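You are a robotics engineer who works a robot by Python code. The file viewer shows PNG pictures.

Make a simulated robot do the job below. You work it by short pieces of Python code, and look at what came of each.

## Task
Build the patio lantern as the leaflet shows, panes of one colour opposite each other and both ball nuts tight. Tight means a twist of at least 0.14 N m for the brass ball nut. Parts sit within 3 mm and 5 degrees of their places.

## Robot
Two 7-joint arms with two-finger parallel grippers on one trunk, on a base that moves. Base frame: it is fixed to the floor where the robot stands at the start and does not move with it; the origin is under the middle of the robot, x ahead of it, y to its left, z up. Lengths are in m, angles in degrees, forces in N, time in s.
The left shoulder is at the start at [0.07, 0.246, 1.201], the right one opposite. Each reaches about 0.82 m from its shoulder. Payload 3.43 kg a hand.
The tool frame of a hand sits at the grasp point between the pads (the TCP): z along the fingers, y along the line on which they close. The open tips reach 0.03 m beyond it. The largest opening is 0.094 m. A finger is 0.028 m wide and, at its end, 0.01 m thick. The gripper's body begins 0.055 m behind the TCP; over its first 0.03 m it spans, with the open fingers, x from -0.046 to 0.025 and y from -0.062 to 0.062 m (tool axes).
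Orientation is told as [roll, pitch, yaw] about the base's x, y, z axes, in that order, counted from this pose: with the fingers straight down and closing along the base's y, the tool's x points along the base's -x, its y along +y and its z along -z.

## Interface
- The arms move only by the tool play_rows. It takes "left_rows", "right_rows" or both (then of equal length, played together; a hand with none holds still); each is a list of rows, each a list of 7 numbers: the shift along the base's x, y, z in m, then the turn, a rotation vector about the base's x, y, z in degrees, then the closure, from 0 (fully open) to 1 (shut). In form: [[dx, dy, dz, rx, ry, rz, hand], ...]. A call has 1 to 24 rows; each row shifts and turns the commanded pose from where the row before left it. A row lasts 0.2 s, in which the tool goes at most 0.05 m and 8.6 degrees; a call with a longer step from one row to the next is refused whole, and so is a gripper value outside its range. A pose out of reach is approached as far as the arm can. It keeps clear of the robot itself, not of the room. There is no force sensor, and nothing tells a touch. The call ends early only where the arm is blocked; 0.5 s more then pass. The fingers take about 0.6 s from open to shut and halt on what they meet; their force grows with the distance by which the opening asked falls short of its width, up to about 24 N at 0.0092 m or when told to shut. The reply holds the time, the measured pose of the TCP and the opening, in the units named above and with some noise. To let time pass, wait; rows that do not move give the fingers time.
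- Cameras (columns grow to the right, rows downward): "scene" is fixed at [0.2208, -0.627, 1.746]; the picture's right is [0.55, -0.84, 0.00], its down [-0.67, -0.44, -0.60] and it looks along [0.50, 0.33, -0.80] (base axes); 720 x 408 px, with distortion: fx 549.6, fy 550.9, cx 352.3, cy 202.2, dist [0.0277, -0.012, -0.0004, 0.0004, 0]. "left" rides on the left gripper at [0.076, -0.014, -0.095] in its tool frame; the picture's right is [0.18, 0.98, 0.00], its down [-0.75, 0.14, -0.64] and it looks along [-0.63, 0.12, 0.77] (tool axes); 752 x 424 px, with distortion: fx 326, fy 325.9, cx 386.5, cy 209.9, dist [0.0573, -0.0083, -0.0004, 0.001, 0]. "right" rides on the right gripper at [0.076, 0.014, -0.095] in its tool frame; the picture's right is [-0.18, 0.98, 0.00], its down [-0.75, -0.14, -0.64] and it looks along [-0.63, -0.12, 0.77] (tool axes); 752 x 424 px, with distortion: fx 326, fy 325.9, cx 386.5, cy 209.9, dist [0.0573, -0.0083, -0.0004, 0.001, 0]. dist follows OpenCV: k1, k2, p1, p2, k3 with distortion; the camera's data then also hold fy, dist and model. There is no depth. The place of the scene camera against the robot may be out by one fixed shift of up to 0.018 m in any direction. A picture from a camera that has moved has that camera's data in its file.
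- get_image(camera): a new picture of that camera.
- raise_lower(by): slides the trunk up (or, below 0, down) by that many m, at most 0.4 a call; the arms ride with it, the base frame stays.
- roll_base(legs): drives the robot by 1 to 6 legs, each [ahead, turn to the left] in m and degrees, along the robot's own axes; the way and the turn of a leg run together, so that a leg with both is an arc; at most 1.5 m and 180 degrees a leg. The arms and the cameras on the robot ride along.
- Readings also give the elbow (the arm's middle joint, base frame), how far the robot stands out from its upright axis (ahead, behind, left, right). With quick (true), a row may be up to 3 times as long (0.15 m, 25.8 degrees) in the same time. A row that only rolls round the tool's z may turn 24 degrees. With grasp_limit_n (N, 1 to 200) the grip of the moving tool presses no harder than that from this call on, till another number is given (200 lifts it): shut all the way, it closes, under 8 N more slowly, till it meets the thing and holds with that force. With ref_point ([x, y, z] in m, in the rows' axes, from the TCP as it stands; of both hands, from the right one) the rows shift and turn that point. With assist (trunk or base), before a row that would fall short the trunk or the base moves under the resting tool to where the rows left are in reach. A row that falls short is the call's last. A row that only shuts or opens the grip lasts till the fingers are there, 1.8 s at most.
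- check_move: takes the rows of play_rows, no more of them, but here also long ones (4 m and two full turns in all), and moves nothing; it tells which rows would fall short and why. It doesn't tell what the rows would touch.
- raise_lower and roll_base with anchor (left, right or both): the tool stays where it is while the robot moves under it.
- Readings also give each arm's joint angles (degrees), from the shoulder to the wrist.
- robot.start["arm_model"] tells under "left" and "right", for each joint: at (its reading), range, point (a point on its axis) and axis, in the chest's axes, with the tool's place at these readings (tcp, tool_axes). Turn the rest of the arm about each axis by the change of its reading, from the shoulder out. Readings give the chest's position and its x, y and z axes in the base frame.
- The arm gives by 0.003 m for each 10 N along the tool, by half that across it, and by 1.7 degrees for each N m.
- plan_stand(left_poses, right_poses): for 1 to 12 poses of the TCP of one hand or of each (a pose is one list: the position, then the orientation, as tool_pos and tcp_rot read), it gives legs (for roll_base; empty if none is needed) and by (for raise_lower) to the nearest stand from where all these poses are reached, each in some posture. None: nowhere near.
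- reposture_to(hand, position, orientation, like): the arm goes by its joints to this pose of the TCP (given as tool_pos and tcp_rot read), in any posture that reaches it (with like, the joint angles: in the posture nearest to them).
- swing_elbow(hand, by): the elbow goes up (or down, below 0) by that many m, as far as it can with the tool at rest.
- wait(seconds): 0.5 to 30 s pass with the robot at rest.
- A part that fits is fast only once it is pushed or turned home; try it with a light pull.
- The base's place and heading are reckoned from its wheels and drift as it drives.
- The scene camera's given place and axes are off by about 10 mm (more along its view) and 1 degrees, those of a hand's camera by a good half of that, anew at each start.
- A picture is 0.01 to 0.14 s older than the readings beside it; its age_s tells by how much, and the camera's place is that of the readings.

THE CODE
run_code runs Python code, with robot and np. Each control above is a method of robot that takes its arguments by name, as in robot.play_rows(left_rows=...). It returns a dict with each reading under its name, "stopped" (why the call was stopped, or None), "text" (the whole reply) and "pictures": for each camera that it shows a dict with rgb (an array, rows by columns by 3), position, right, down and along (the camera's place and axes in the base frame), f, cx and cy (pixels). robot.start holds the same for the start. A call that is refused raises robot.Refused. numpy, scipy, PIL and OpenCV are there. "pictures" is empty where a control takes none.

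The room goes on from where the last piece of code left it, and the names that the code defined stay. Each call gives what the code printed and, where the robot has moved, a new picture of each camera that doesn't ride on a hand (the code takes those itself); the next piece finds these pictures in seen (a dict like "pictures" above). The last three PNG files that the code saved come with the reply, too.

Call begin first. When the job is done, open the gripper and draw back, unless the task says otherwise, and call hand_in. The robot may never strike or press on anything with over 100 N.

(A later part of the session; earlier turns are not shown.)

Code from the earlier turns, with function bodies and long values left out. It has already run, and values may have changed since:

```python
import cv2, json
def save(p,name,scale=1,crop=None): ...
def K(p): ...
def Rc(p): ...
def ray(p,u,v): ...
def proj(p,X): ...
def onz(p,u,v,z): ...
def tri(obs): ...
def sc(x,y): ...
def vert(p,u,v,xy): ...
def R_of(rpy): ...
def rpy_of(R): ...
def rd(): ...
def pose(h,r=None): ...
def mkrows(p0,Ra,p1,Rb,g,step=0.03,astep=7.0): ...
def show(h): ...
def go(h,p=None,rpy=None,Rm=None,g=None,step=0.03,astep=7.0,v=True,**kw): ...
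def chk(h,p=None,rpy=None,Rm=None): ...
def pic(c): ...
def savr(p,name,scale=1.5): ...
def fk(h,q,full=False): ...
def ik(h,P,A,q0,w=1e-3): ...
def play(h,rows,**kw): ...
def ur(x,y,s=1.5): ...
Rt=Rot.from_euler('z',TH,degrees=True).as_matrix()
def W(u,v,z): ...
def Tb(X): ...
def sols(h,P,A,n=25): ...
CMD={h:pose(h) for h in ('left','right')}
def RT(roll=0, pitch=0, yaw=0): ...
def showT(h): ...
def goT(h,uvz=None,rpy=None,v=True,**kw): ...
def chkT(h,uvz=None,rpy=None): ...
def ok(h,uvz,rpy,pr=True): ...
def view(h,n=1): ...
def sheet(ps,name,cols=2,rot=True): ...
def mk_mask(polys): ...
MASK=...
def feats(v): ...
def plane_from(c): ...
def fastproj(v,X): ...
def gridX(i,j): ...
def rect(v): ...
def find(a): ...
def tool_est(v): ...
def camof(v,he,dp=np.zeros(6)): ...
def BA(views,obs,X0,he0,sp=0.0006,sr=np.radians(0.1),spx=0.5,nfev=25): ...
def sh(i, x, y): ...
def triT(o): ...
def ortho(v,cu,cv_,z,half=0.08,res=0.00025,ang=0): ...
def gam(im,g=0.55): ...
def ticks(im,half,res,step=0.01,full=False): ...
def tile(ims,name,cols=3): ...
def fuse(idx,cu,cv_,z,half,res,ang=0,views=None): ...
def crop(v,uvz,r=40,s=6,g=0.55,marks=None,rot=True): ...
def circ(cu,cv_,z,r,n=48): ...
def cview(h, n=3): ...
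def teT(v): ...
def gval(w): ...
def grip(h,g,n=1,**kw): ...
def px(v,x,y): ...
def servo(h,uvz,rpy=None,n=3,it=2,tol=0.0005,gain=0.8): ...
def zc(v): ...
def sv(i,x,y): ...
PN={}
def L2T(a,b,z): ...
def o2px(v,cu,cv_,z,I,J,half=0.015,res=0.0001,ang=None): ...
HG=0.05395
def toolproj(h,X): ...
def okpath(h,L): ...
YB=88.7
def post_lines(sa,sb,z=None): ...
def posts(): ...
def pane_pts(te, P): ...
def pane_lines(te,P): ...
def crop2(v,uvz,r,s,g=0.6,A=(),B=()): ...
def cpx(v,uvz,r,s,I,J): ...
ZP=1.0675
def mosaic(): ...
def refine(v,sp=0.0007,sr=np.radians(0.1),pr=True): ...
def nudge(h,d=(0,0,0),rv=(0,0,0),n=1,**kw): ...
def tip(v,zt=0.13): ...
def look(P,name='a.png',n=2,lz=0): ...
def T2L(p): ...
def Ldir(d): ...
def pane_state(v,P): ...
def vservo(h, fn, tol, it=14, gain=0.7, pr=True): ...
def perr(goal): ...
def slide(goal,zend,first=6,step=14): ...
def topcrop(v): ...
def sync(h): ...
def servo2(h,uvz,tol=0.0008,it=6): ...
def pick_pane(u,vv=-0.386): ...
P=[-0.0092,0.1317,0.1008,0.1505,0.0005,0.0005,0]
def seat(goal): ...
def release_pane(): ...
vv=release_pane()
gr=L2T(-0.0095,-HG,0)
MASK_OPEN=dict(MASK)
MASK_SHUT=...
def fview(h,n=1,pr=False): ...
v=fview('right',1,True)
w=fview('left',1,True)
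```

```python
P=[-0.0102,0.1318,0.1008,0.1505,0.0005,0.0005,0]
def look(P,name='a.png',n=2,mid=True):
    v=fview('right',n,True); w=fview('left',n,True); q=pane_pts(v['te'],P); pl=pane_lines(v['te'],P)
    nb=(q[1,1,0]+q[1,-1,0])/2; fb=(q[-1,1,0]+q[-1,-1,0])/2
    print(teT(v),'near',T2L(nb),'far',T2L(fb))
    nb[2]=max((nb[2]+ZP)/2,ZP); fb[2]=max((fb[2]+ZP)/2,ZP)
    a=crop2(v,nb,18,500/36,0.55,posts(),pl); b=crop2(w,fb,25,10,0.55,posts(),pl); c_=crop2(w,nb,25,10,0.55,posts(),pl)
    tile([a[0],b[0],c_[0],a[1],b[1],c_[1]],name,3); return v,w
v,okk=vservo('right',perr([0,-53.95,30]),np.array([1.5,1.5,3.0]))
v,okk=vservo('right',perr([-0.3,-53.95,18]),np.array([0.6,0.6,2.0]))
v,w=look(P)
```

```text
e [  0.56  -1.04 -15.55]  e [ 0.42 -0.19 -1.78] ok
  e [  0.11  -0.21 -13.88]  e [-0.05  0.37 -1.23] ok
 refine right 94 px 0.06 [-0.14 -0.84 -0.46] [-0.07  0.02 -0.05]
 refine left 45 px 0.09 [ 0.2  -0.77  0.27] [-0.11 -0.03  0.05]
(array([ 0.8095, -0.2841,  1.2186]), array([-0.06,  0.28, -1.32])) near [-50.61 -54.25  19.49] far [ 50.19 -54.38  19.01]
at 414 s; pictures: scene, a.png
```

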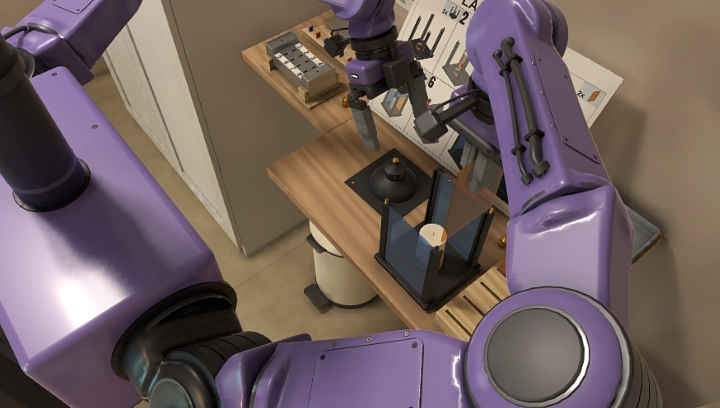

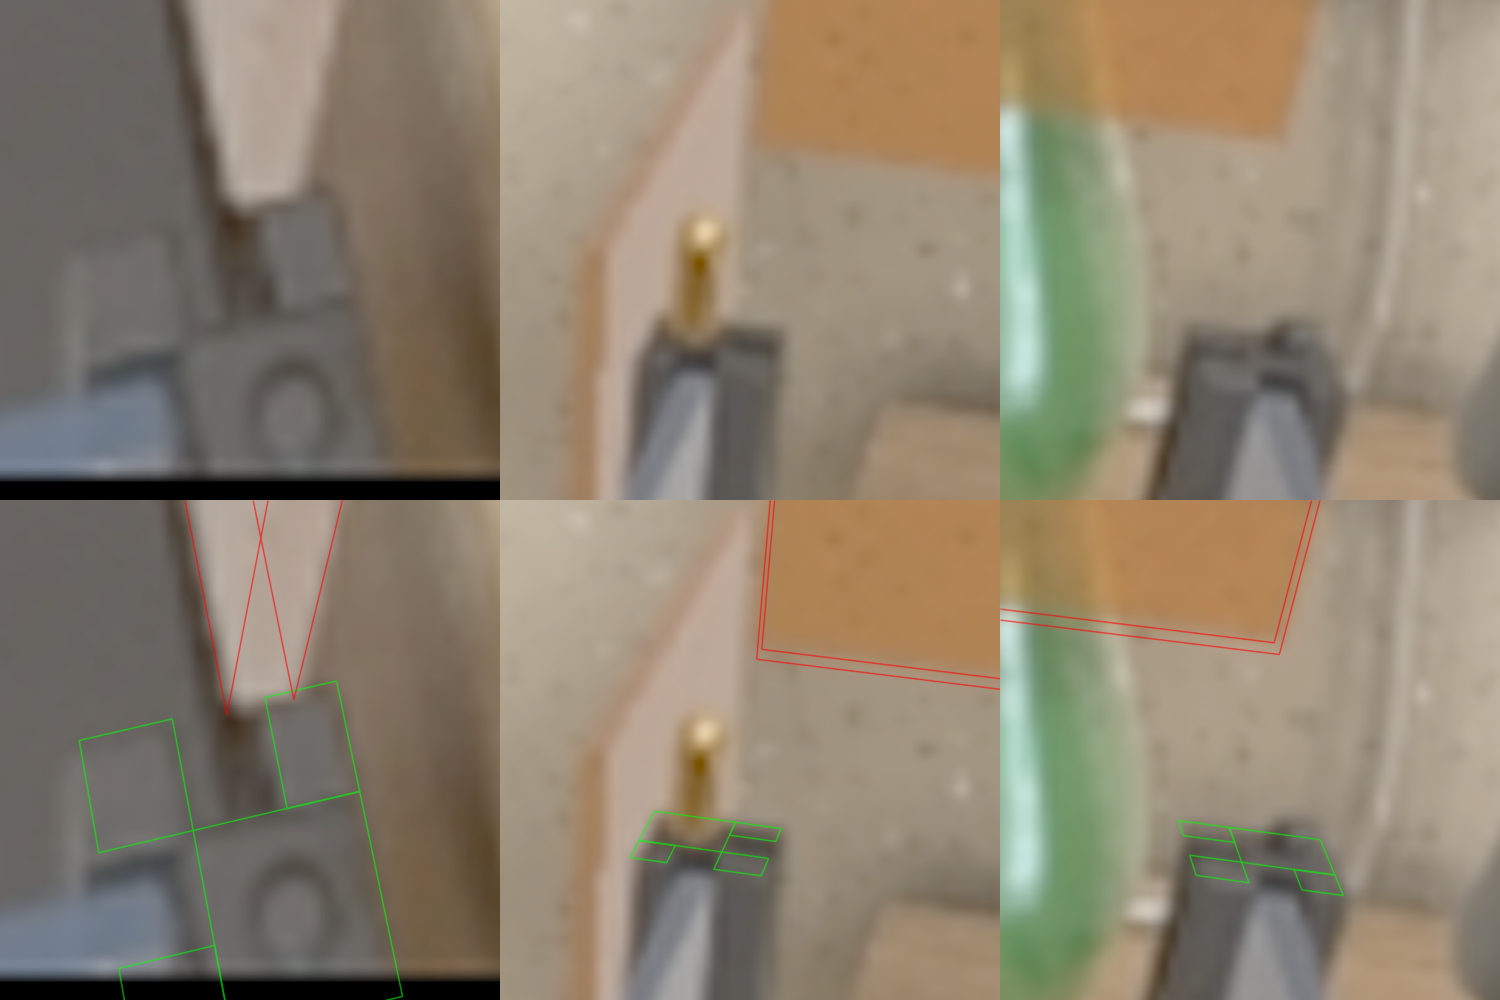

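```python
P=[-0.0102,0.1310,0.1008,0.1505,0.0005,0.0003,0]
v,okk=vservo('right',perr([-0.7,-53.7,8]),np.array([0.6,0.6,2.0]))
v,okk=vservo('right',perr([-0.5,-53.7,2.5]),np.array([0.45,0.3,1.2]))
v,w=look(P)
```

```text
e [ -0.5    0.8  -12.05]  e [ 0.26 -0.12 -0.69] ok
  e [ 0.45 -0.16 -6.3 ]  e [-1.13  0.78  0.16]  e [ 0.14 -0.31 -0.5 ]  e [-0.15 -0.18  0.17] ok
 refine right 79 px 0.07 [-0.37  0.01  0.  ] [-0.03  0.    0.02]
 refine left 45 px 0.09 [ 0.17 -0.79  0.28] [-0.11 -0.03  0.04]
(array([ 0.8094, -0.2832,  1.2009]), array([-0.04,  0.28, -1.29])) near [-50.74 -53.5    2.58] far [ 50.06 -53.56   2.1 ]
at 422 s; pictures: scene, a.png
```

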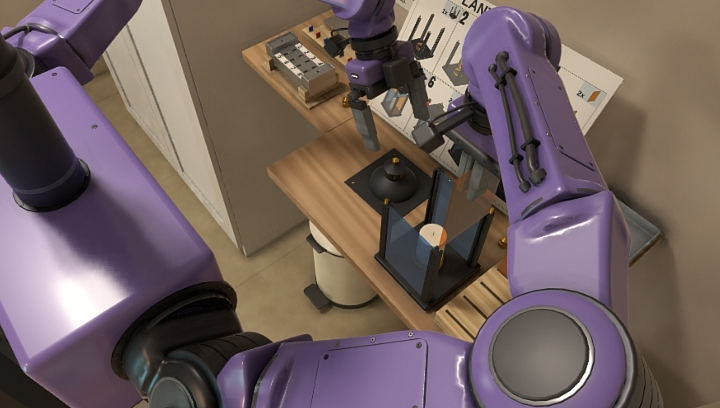

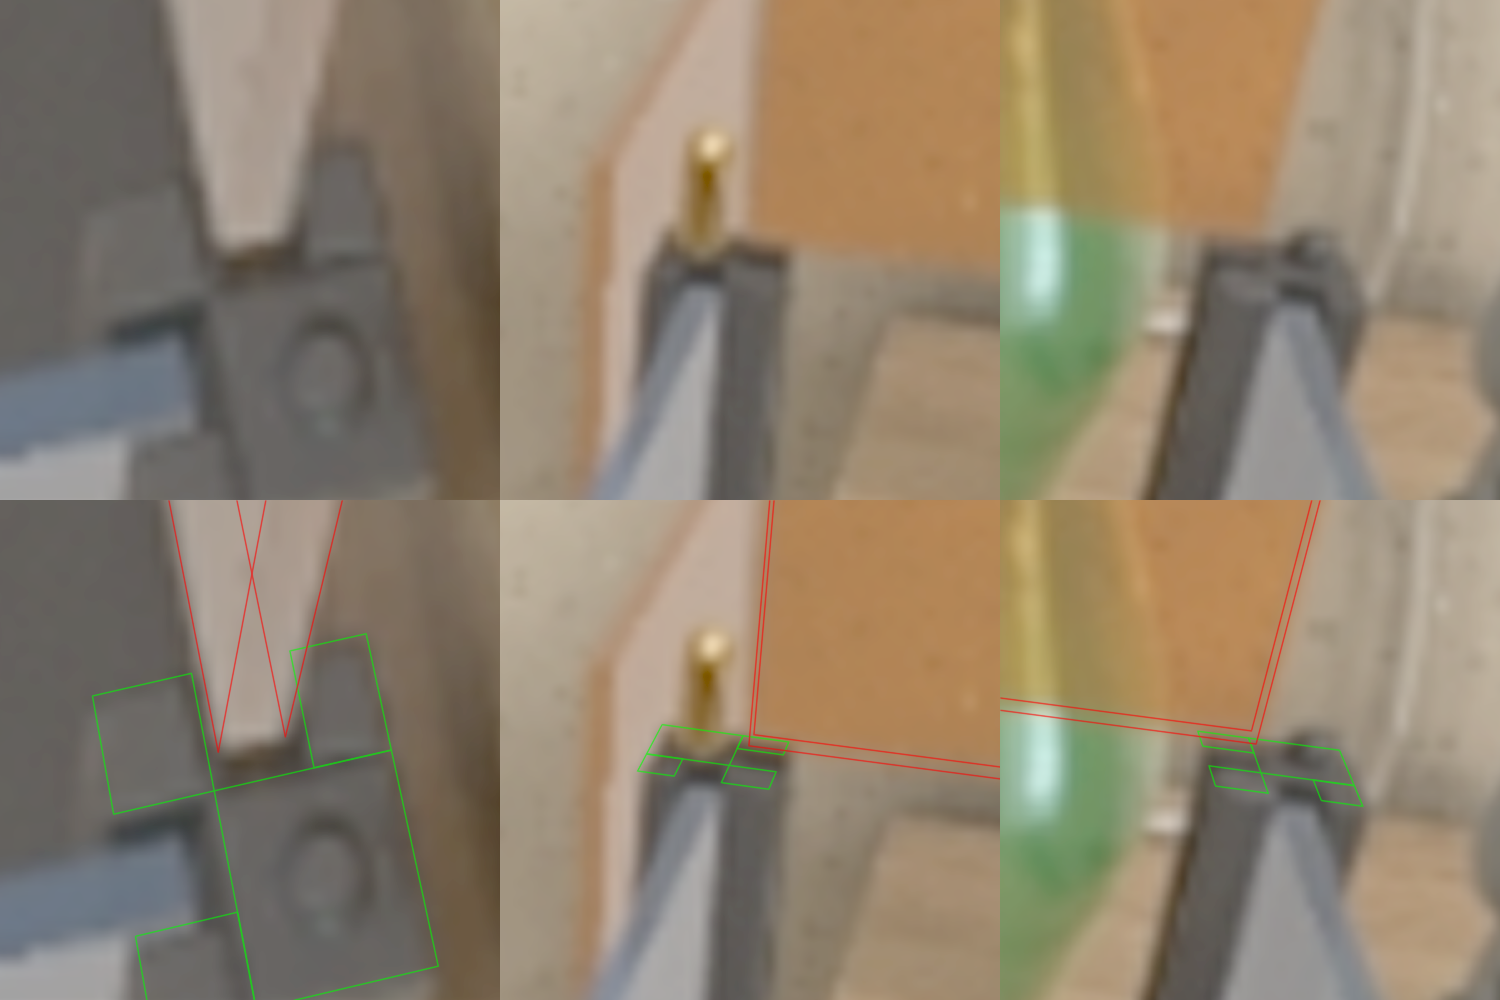

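```python
def enter(goal):
    v=fview('right'); s=sum(pane_state(v,P))/2; a=topcrop(v)
    nudge('right',Ldir([0,0,-(s[2]+4)/1000]),n=3)
    v=fview('right'); s=sum(pane_state(v,P))/2; print('entered?',s,teT(v)[1]); b=topcrop(v)
    q=pane_pts(v['te'],P); nb=q[1,1,0].copy(); nb[2]=ZP
    tile([a,b,crop2(v,nb,18,500/36,0.55,posts(),pane_lines(v['te'],P))[0]],'a.png',3)
    return v,s[2]<-2.7
v,e=enter(None)
if e:
    v=slide([-0.5,-53.7],-40); w=fview('left')
    tile([topcrop(v),crop2(w,L2T(0,-HG,1.04),100,2.5,0.6,posts(),pane_lines(v['te'],P))[1]],'b.png',2)
```

```text
entered? [ -1.38  -53.725  -3.595] [-0.07  0.28 -1.34]
[ -0.44 -54.61  -9.54] [-0.    0.23 -1.33] dz -6 -6.0
[ -0.19  -53.65  -24.705] [-0.33  0.21 -1.34] dz -14 -15.2
[ -0.04  -54.235 -38.395] [-0.31  0.12 -1.33] dz -14 -13.7
[ -0.61  -53.67  -39.815] [-0.31  0.07 -1.34] dz -1.6 -1.4
at 431 s; pictures: scene, a.png, b.png
```

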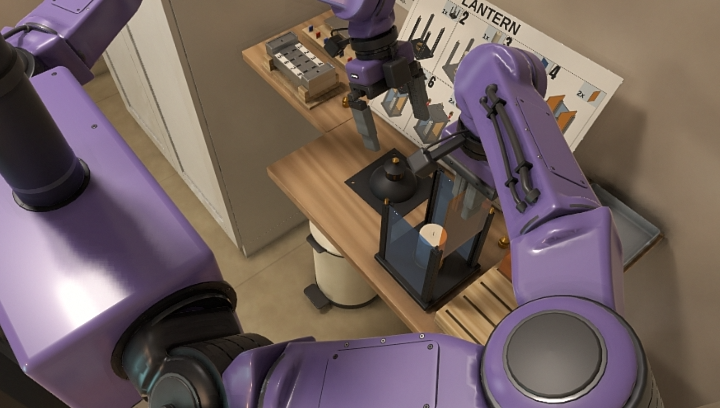

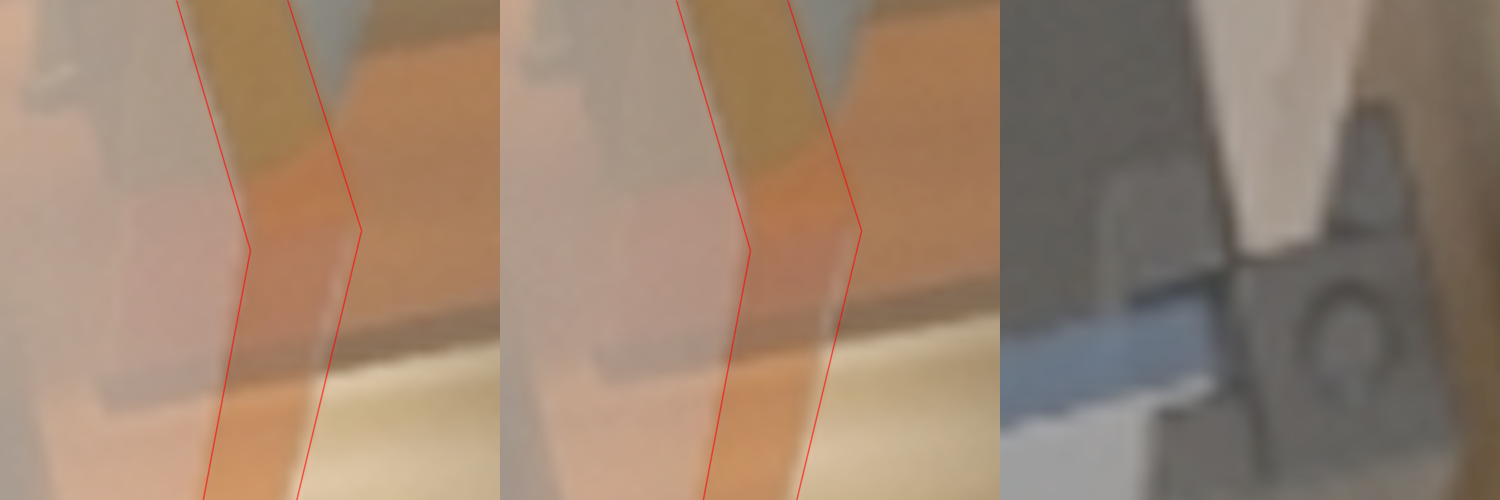

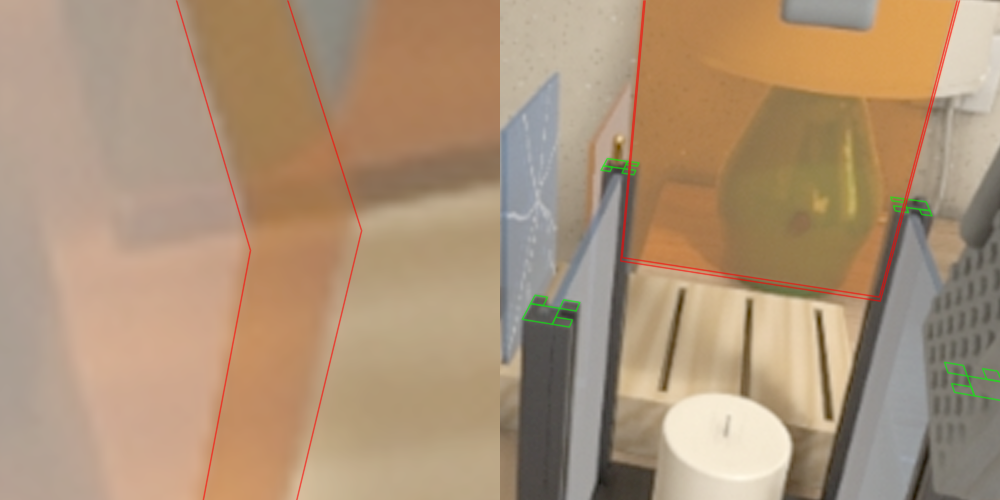

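```python
v=seat([-0.4,-53.7]); s=sum(pane_state(v,P))/2
a=crop2(v,L2T(-0.02,-HG,1.0),110,3,0.6,posts(),pane_lines(v['te'],P))[1]
if s[2]<-151.5:
    vv=release_pane()
    goT('right',(0.887,-0.387,1.135),(0,0,YB),v=False,astep=5)
    goT('right',(0.887,-0.387,1.10),(0,0,YB),step=0.012)
    v=fview('right',1,True); print(teT(v))
    tile([crop2(vv,L2T(0,-HG,1.06),110,3,0.7,posts())[1],crop(v,(0.887,-0.385,1.05),110,3,0.8,[[PN[k][0][0],PN[k][1][0]] for k in ('o2',)])],'a.png',2)
else: tile([a],'a.png',1)
```

```text
[ -0.12  -53.695 -53.61 ] [-0.31  0.17 -1.33] dz -14 -13.8
[ -0.15  -54.01  -67.445] [-0.32  0.18 -1.32] dz -14 -13.8
[ -0.18  -53.73  -81.235] [-0.39  0.19 -1.35] dz -14 -13.8
[ -0.06  -53.84  -95.395] [-0.36  0.19 -1.32] dz -14 -14.2
[  -0.29   -54.105 -109.44 ] [-0.31  0.08 -1.32] dz -14 -14.0
[  -0.35   -54.185 -123.82 ] [-0.39  0.07 -1.36] dz -14 -14.4
[  -0.43   -54.255 -137.2  ] [-0.33  0.06 -1.34] dz -14 -13.4
[  -0.46  -53.98 -147.52] [-0.25 -0.03 -1.36] dz -10.8 -10.3
[  -0.03  -53.81 -149.27]
[   0.02   -53.765 -152.025]
[   0.34   -53.42  -153.645]
[   0.35   -53.385 -153.645]
right opening 0.0241
right t 454.2 uvz [ 0.8082 -0.28    1.1348] rpy [-0.1 -0.2 -1.3] open 0.0241 q [132.9, 45.6, 52.7, 111.3, -37.1, -91.8, 81.4]
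 refine right 22 px 0.08 [ 0.07 -0.29 -0.58] [-0.    0.08 -0.06]
right t 459.8 uvz [ 0.8862 -0.3858  1.1008] rpy [ 0.1  0.1 88.7] open 0.0241 q [110.6, 54.4, 69.0, 92.7, -46.0, -103.6, -21.0]
refine: few points 0
(array([ 0.8865, -0.385 ,  1.1004]), array([ 0.09,  0.05, 88.73]))
at 460 s; pictures: scene, a.png
```

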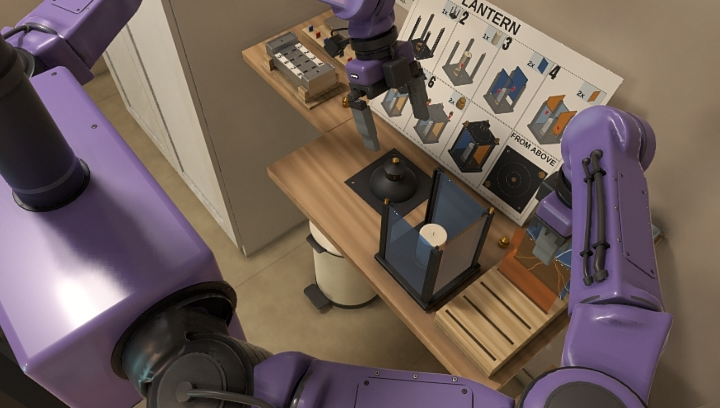

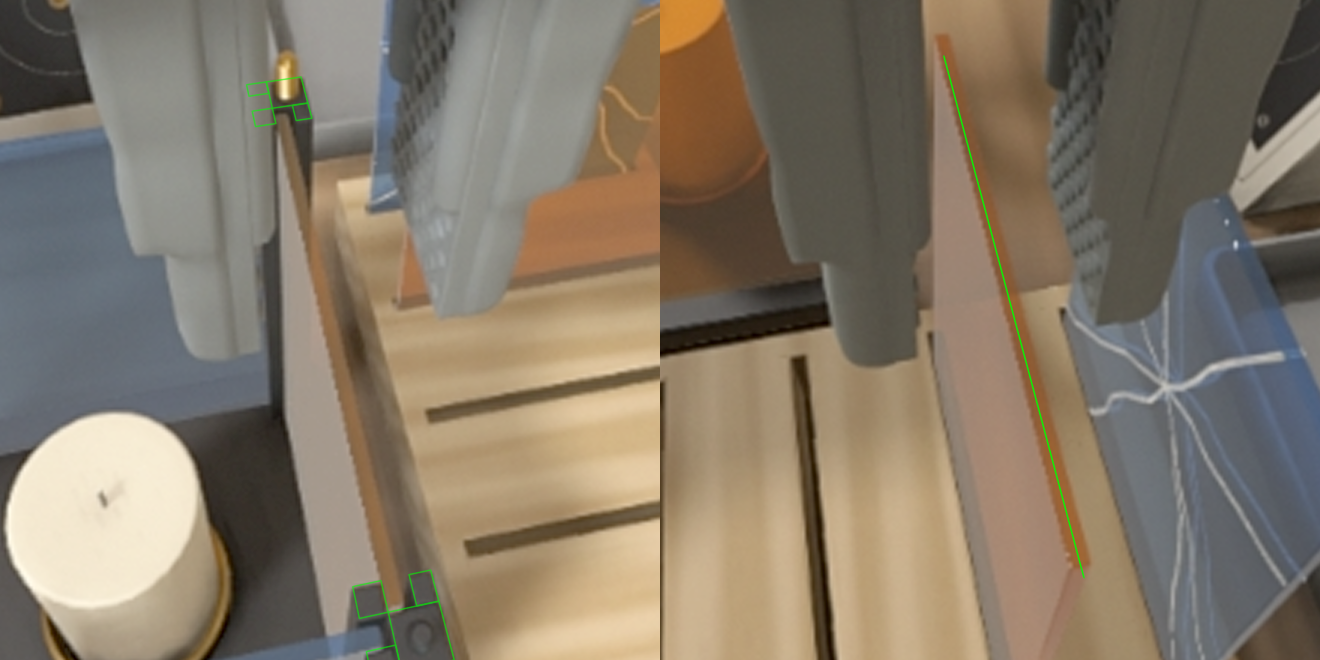

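```python
v0,v1=pick_pane(0.887,-0.387)
goT('right',(0.886,-0.387,1.085),step=0.006,v=False)
goT('right',(0.886,-0.387,1.245),step=0.025,v=False)
goT('left',(0.84,-0.01,1.125),(0,-25,-90))
gl=L2T(-0.0095,HG,0); print(gl)
if ok('right',(gl[0],gl[1],1.245),(0,0,-1.25)): goT('right',(gl[0],gl[1],1.245),(0,0,-1.25),step=0.02,astep=5)
P=[-0.0102,0.1315,0.1008,0.1505,0.0005,0.0003,0]
v,okk=vservo('right',perr([0,53.95,30]),np.array([1.5,1.5,3.0]))
v,okk=vservo('right',perr([0,53.95,18]),np.array([0.6,0.6,2.0]))
v,w=look(P)
```

```text
e [ 1.7 -0.6  0.7]  e [1.1 0.  1.1]
  e [-0.1  0.1 -0.1]
right opening 0.0131
right opening 0.007
(array([ 0.887 , -0.3868,  1.0399]), array([ 0.02,  0.12, 88.74]))
right t 468.2 uvz [ 0.8854 -0.3881  1.0551] rpy [ 0.   0.2 88.7] open 0.007 q [105.3, 55.0, 68.8, 93.3, -52.2, -97.4, -23.4]
left t 473.3 uvz [ 0.8412 -0.0109  1.1245] rpy [  0.1 -25.2 -90.3] open 0.0937 q [100.9, 44.8, 84.5, 103.5, -44.6, -81.9, -10.8]
[ 0.8121 -0.1755  0.    ]
right t 477.4 uvz [ 0.8124 -0.1753  1.2469] rpy [-0.4  0.3 -1.4] open 0.007 q [145.6, 21.8, 52.6, 95.1, -10.7, -97.0, 81.8]
  e [  0.32  -0.5  -17.06]  e [-0.72  1.01 -0.98] ok
  e [ -0.72   1.03 -13.02]  e [-0.25  0.73 -1.3 ]  e [ 0.29 -0.09  0.17] ok
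 refine right 76 px 0.06 [ 0.5  -0.54  0.19] [ 0.   -0.03 -0.1 ]
 refine left 46 px 0.07 [-0.65  0.18  0.32] [-0.02 -0.07  0.03]
(array([ 0.812 , -0.1748,  1.2164]), array([-0.35,  0.3 , -1.4 ])) near [-50.48  54.25  17.65] far [50.32 54.   17.13]
at 485 s; pictures: scene, a.png
```

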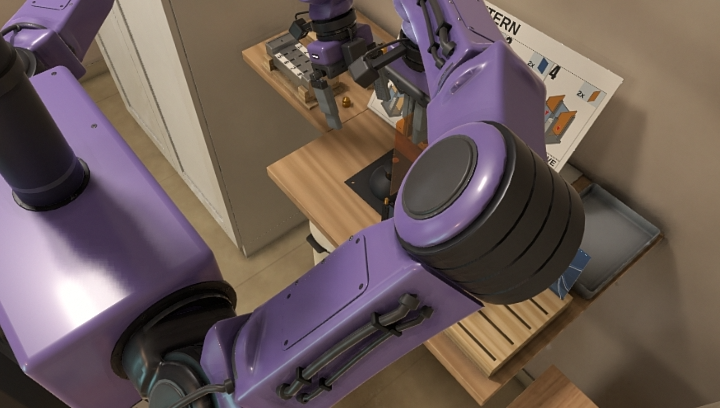

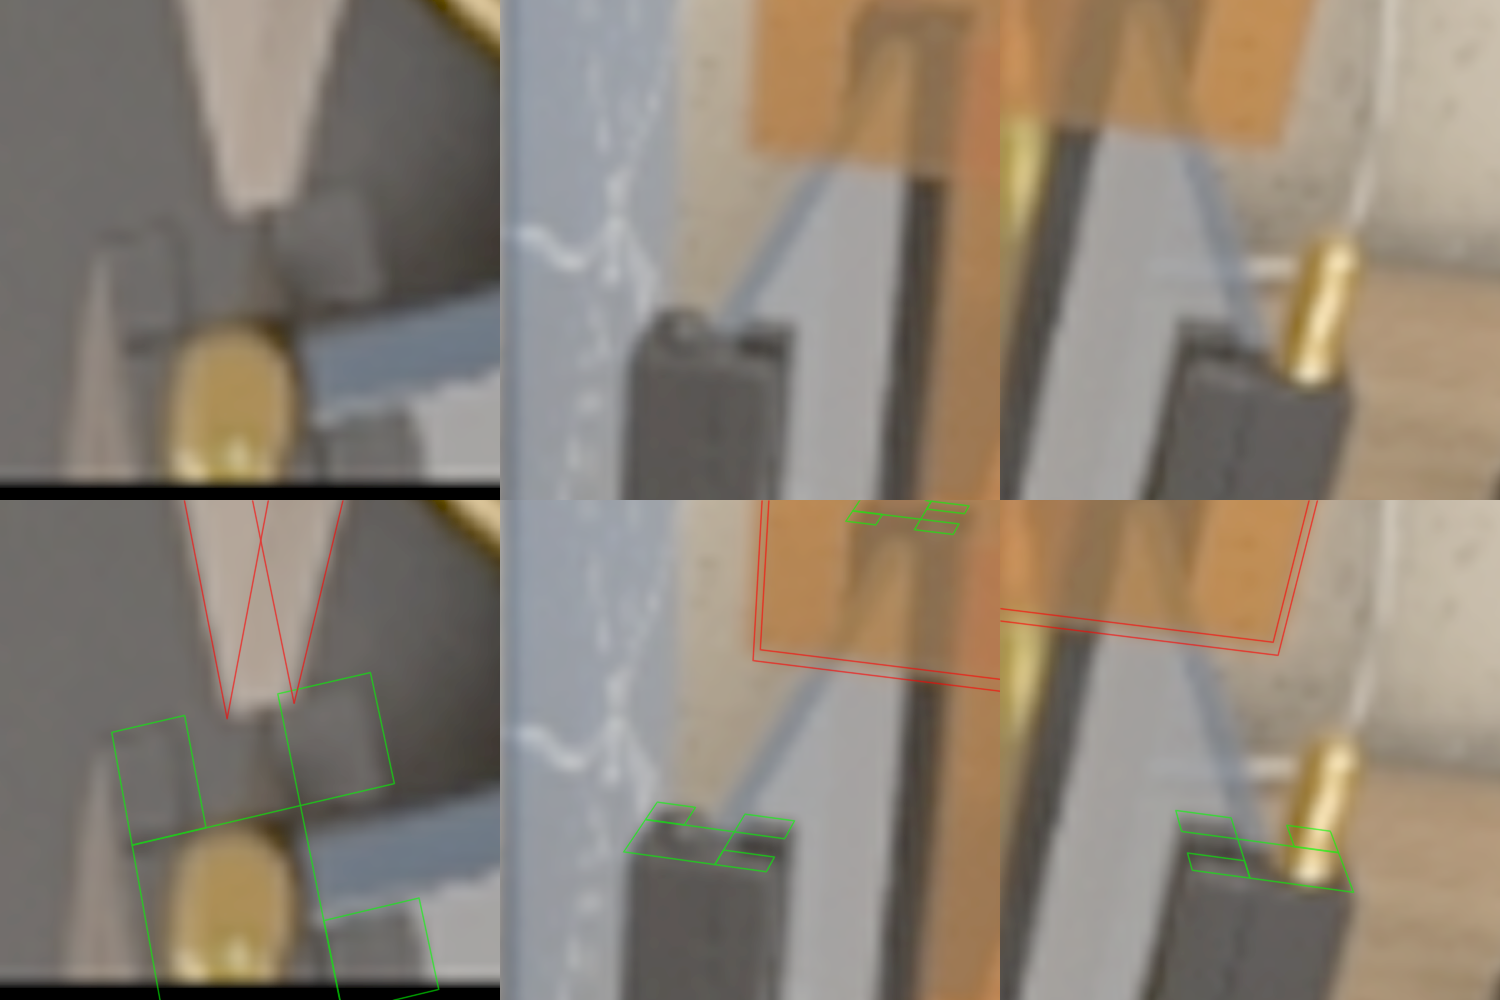

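```python
v,okk=vservo('right',perr([0,54.3,8]),np.array([0.6,0.6,2.0]))
v,okk=vservo('right',perr([-0.3,54.3,2.5]),np.array([0.45,0.3,1.2]))
v,w=look(P)
```

```text
e [ 0.1   0.16 -9.43]  e [-0.58  0.21 -2.2 ]  e [ 0.   -0.36 -0.66] ok
  e [-0.36 -0.33 -6.24]  e [-0.68  0.74 -0.32]  e [-0.22 -0.08 -0.4 ] ok
 refine right 71 px 0.06 [0.51 0.   0.2 ] [ 0.03 -0.01 -0.06]
 refine left 46 px 0.07 [-0.69  0.15  0.34] [-0.02 -0.07  0.01]
(array([ 0.812 , -0.1746,  1.202 ]), array([-0.31,  0.28, -1.37])) near [-50.48  54.5    3.15] far [50.32 54.29  2.66]
at 492 s; pictures: scene, a.png
```

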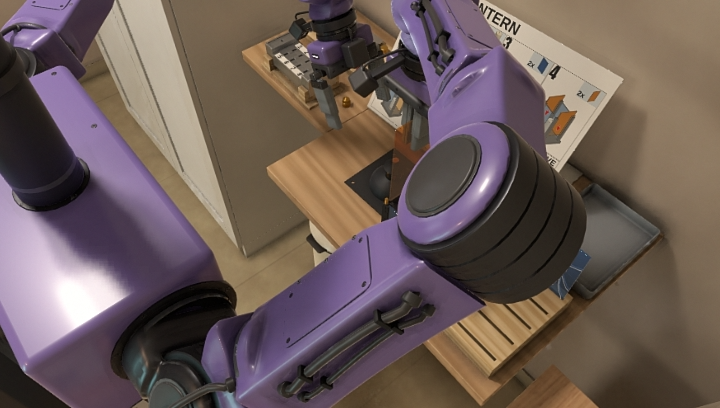

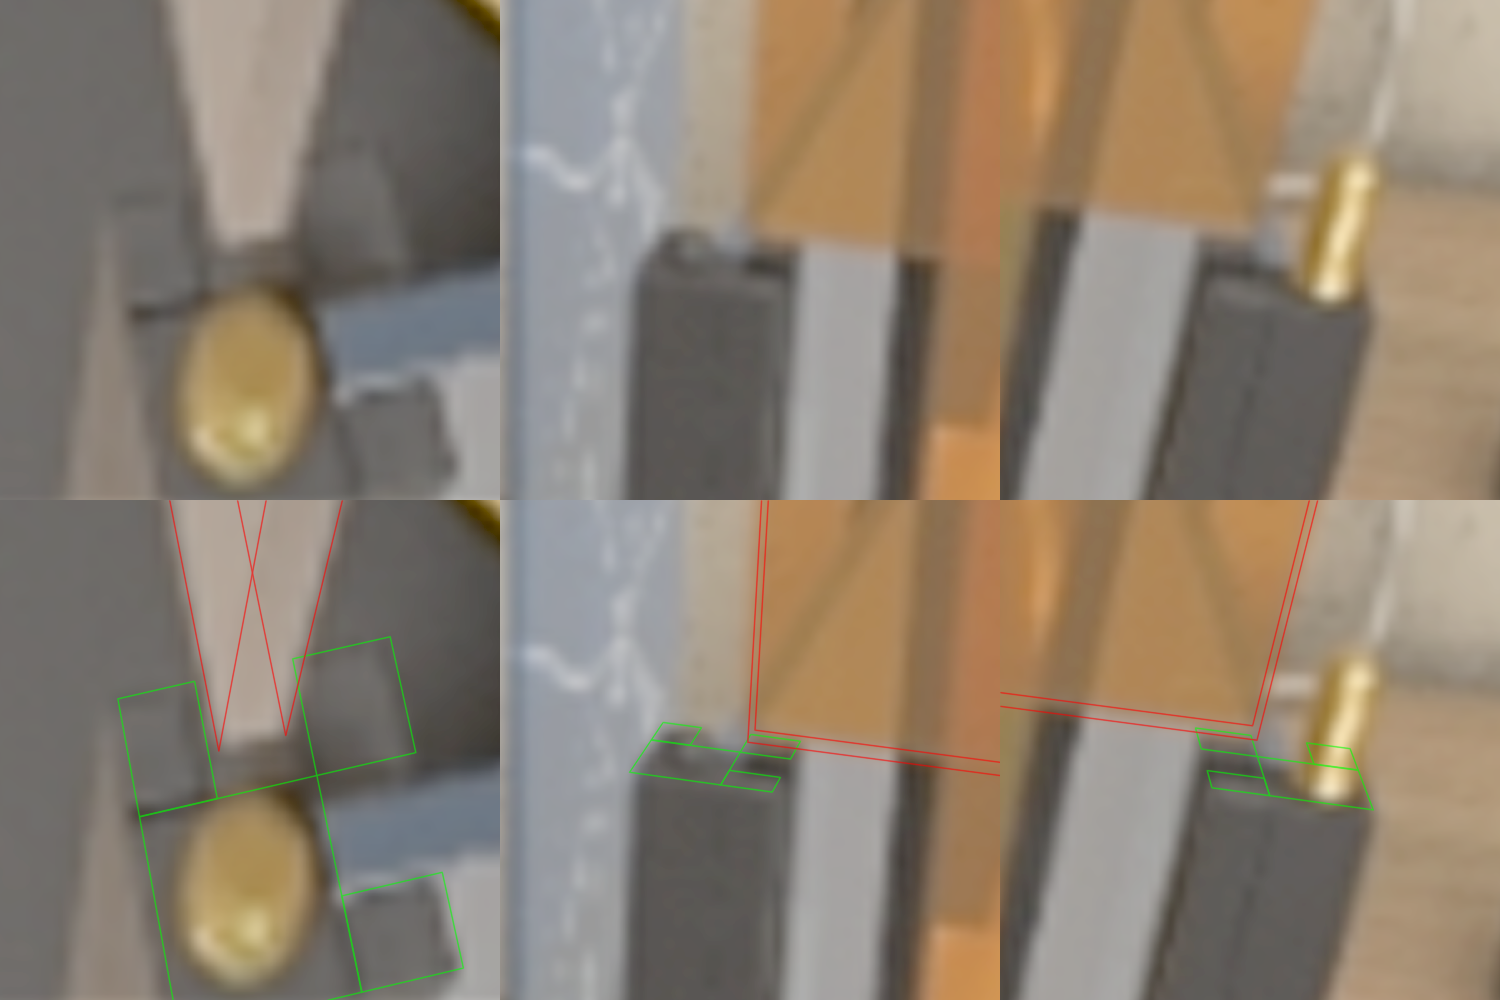

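```python
v,e=enter(None)
if e:
    v=slide([-0.3,54.3],-40); w=fview('left')
    tile([topcrop(v),crop2(w,L2T(0,HG,1.04),100,2.5,0.6,posts(),pane_lines(v['te'],P))[1]],'b.png',2)
```

```text
entered? [-0.51  54.44  -4.055] [-0.28  0.26 -1.38]
[ -0.05  54.33 -10.15] [-0.3   0.29 -1.34] dz -6 -6.1
[ -0.04   54.62  -24.675] [-0.29  0.29 -1.37] dz -14 -14.5
[ -0.51   54.12  -38.815] [-0.31  0.29 -1.37] dz -14 -14.1
[ -0.72   54.62  -39.775] [-0.32  0.28 -1.39] dz -1.2 -1.0
at 501 s; pictures: scene, a.png, b.png
```

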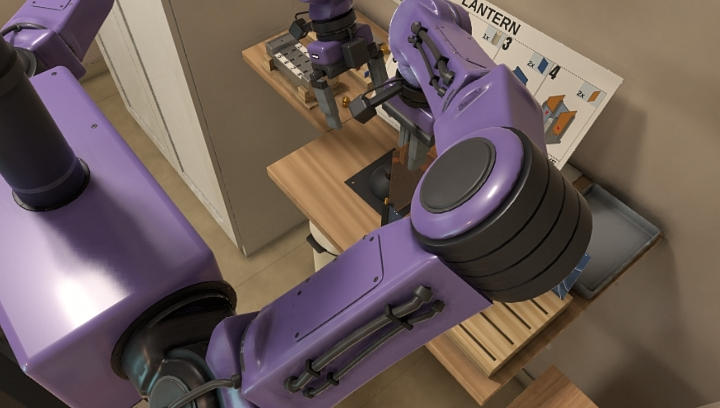

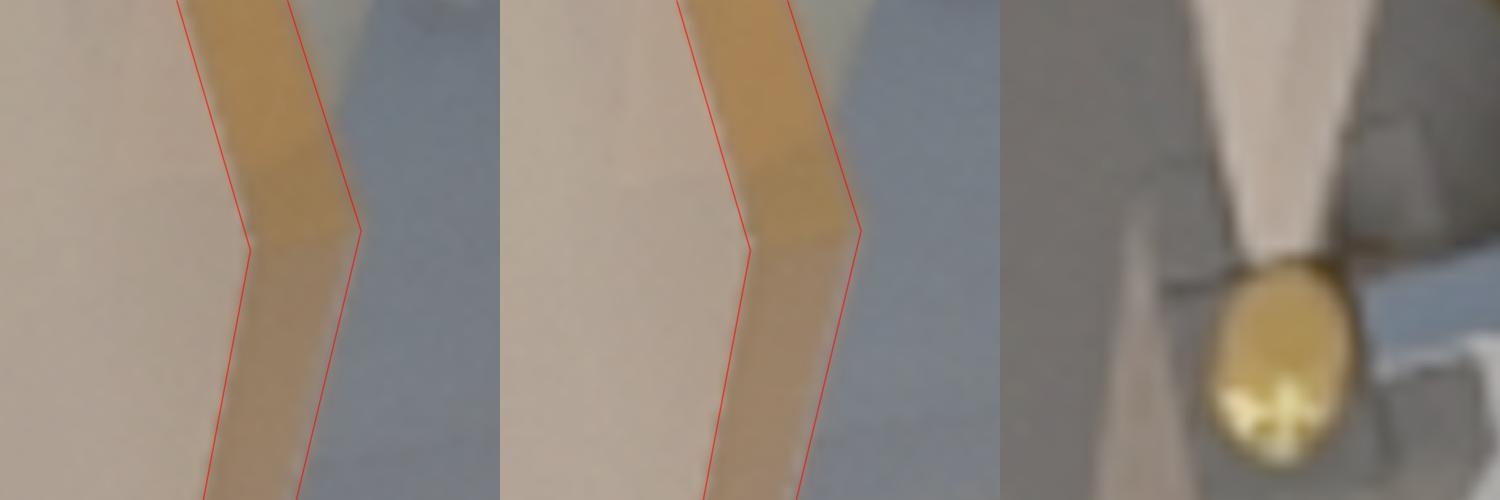

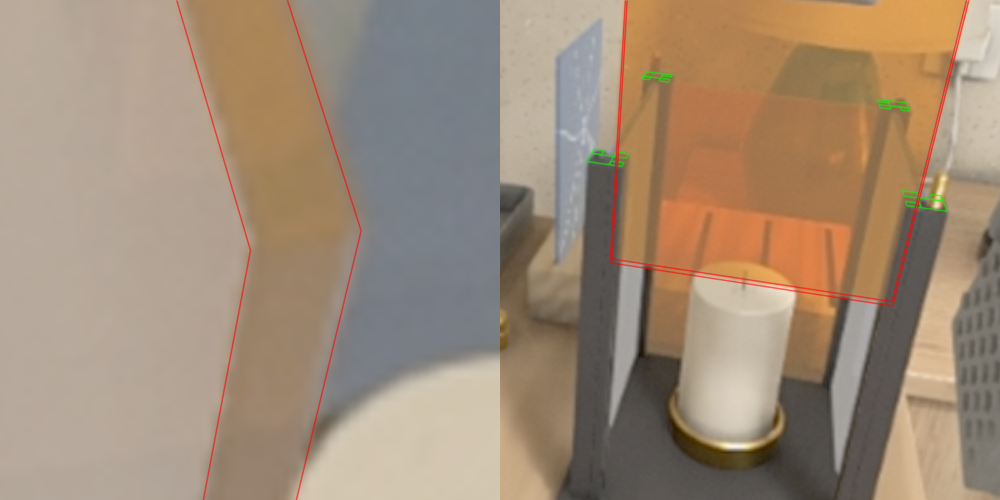

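```python
v=seat([-0.3,54.2]); s=sum(pane_state(v,P))/2
if s[2]<-151.5:
    vv=release_pane()
    goT('left',(0.80,0.12,1.16),(0,0,-60),v=False)
    RV=[]
    for uvz,rpy in [((0.83,-0.21,1.16),(0,8,0)),((0.87,-0.085,1.10),(0,5,0)),((0.89,-0.09,1.11),(0,5,-60))]:
        if ok('right',uvz,rpy): goT('right',uvz,rpy,g=0); RV.append(fview('right',2,True))
    sheet(RV,'a.png')
```

```text
[ -0.165  53.73  -53.625] [-0.32  0.33 -1.39] dz -14 -13.9
[ -1.205  54.51  -67.275] [-0.47  0.37 -1.4 ] dz -14 -13.7
[ -0.14   54.245 -81.725] [-0.3   0.35 -1.35] dz -14 -14.4
[ -0.91   54.185 -95.45 ] [-0.4   0.27 -1.41] dz -14 -13.7
[  -0.12    53.345 -109.63 ] [-0.29  0.39 -1.32] dz -14 -14.2
[  -0.195   54.005 -124.155] [-0.32  0.2  -1.37] dz -14 -14.5
[  -0.08    54.165 -137.125] [-0.27  0.18 -1.39] dz -14 -13.0
[   0.16    53.885 -148.25 ] [-0.19  0.16 -1.34] dz -10.9 -11.1
[   0.01    53.975 -150.58 ]
[  -0.17    54.465 -152.6  ]
[  -0.13    54.125 -153.69 ]
[  -0.05    54.185 -153.68 ]
right opening 0.024
right t 523.9 uvz [ 0.8117 -0.1741  1.1343] rpy [-0.2  0.  -1.3] open 0.024 q [136.3, 22.2, 49.3, 103.4, -27.2, -79.3, 80.6]
 refine right 25 px 0.10 [ 0.1   0.08 -0.35] [-0.    0.07  0.  ]
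right t 527.0 uvz [ 0.8307 -0.21    1.1597] rpy [0.  8.  0.1] open 0.0938 q [134.2, 25.2, 49.6, 94.4, -16.1, -94.1, 75.1]
 refine right 36 px 0.06 [ 0.15 -0.18 -0.21] [-0.02  0.02 -0.06]
right t 529.5 uvz [ 0.8703 -0.0846  1.1002] rpy [-0.4  5.4 -0. ] open 0.0938 q [120.9, 2.0, 52.0, 73.1, -17.2, -87.6, 76.3]
 refine right 22 px 0.09 [ 0.7   0.35 -0.23] [ 0.   -0.01 -0.  ]
right t 532.8 uvz [ 0.8891 -0.0896  1.1103] rpy [ -0.3   5.3 -60.4] open 0.0938 q [128.1, -1.8, 39.9, 72.8, -4.9, -77.1, 122.2]
 refine right 31 px 0.11 [ 0.64 -0.77  0.41] [-0.   -0.08 -0.06]
at 534 s; pictures: scene, a.png
```

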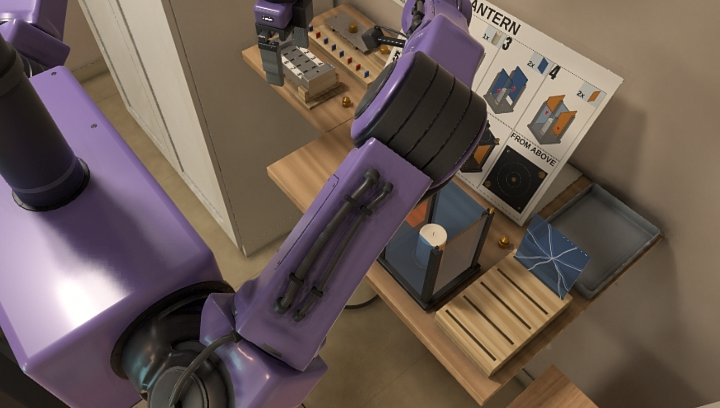

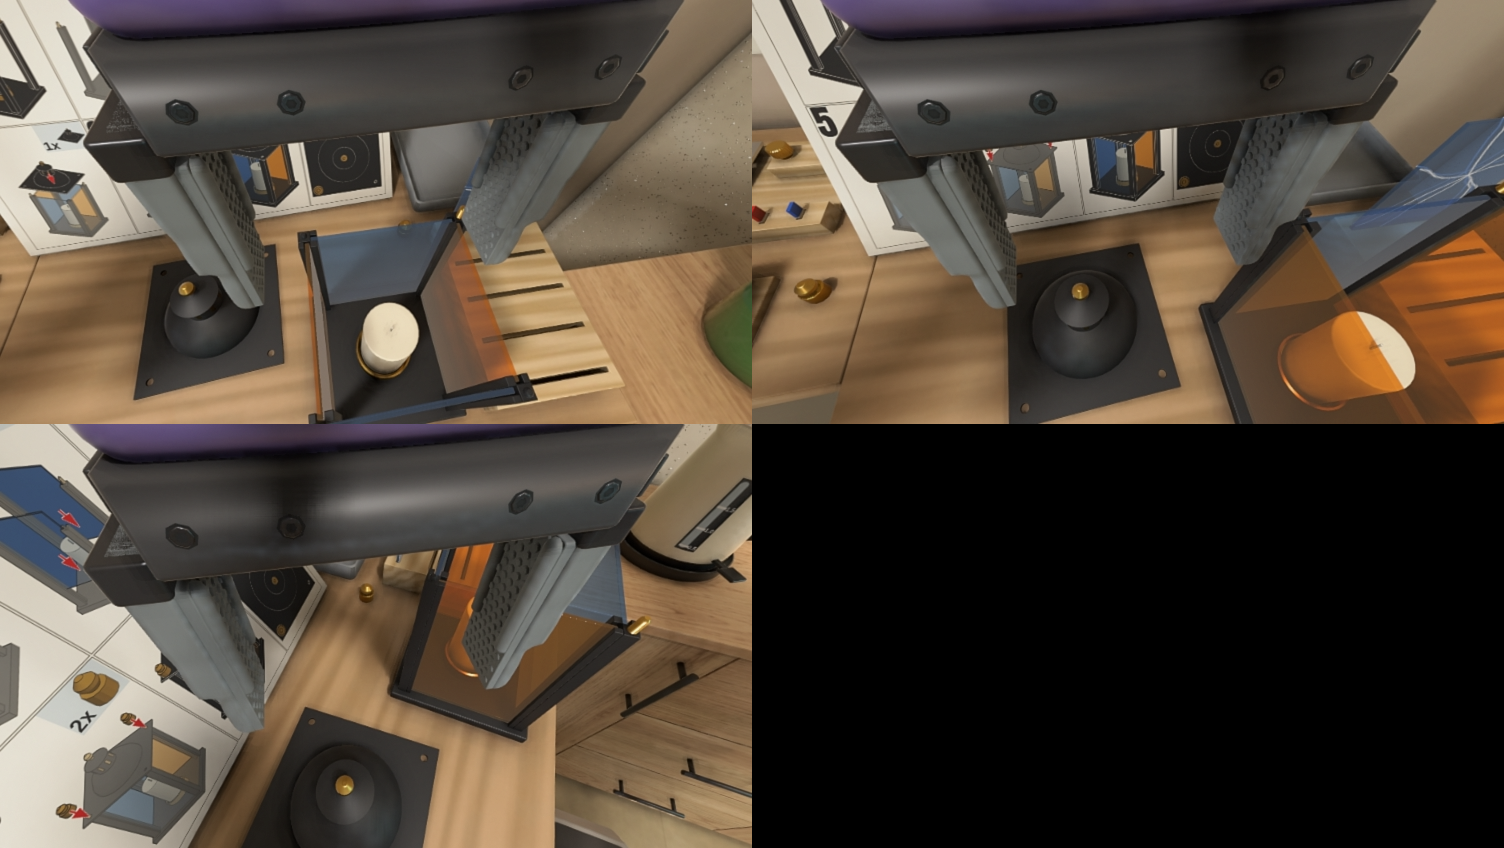

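```python
RC=np.array([0.8952,-0.0614])
a=ticks(gam(fuse([2,3,4,5,10,12,14,19,20,22,23,24],*RC,0.9025,0.08,0.000215)),0.08,0.000215)
b=ticks(gam(fuse(None,*RC,0.9025,0.08,0.000215,views=RV)),0.08,0.000215)
tile([a,b],'a.png',2)
def side(v,cen,half=0.05,res=0.0002):
    d=Tb(v['position'])[:2]-cen[:2]; d/=np.linalg.norm(d); e=np.array([-d[1],d[0]]); n=int(2*half/res); I,J=np.meshgrid(np.arange(n),np.arange(n)); s=(I+.5)*res-half
    Xs=np.stack([cen[0]+s*e[0],cen[1]+s*e[1],cen[2]+half-(J+.5)*res],-1)@Rt.T; uv=fastproj(v,Xs).astype(np.float32)
    return cv2.remap(v['rgb'],uv[...,0],uv[...,1],cv2.INTER_CUBIC)
goT('right',(0.83,-0.18,1.16),(0,0,0),v=False)
goT('left',(0.85,0.08,1.08),(0,-10,-70),v=False)
if ok('left',(0.885,0.04,1.0),(0,-35,-90)): goT('left',(0.885,0.04,1.0),(0,-35,-90))
w=fview('left',2,True)
tile([ticks(gam(side(w,np.array([*RC,0.94])),0.5),0.05,0.0002,0.01,True),crop(w,(*RC,0.94),100,2.5,0.5),crop(RV[0],(*RC,0.94),50,5,0.5)],'b.png',3)
```

```text
left t 538.9 uvz [0.8881 0.0406 0.9988] rpy [ -0.4 -35.1 -89.7] open 0.0937 q [84.0, 48.6, 83.2, 91.3, -46.1, -66.8, -39.8]
 refine left 12 px 0.14 [-0.38 -0.16 -0.24] [-0.05 -0.01 -0.  ]
at 540 s; pictures: scene, a.png, b.png
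```

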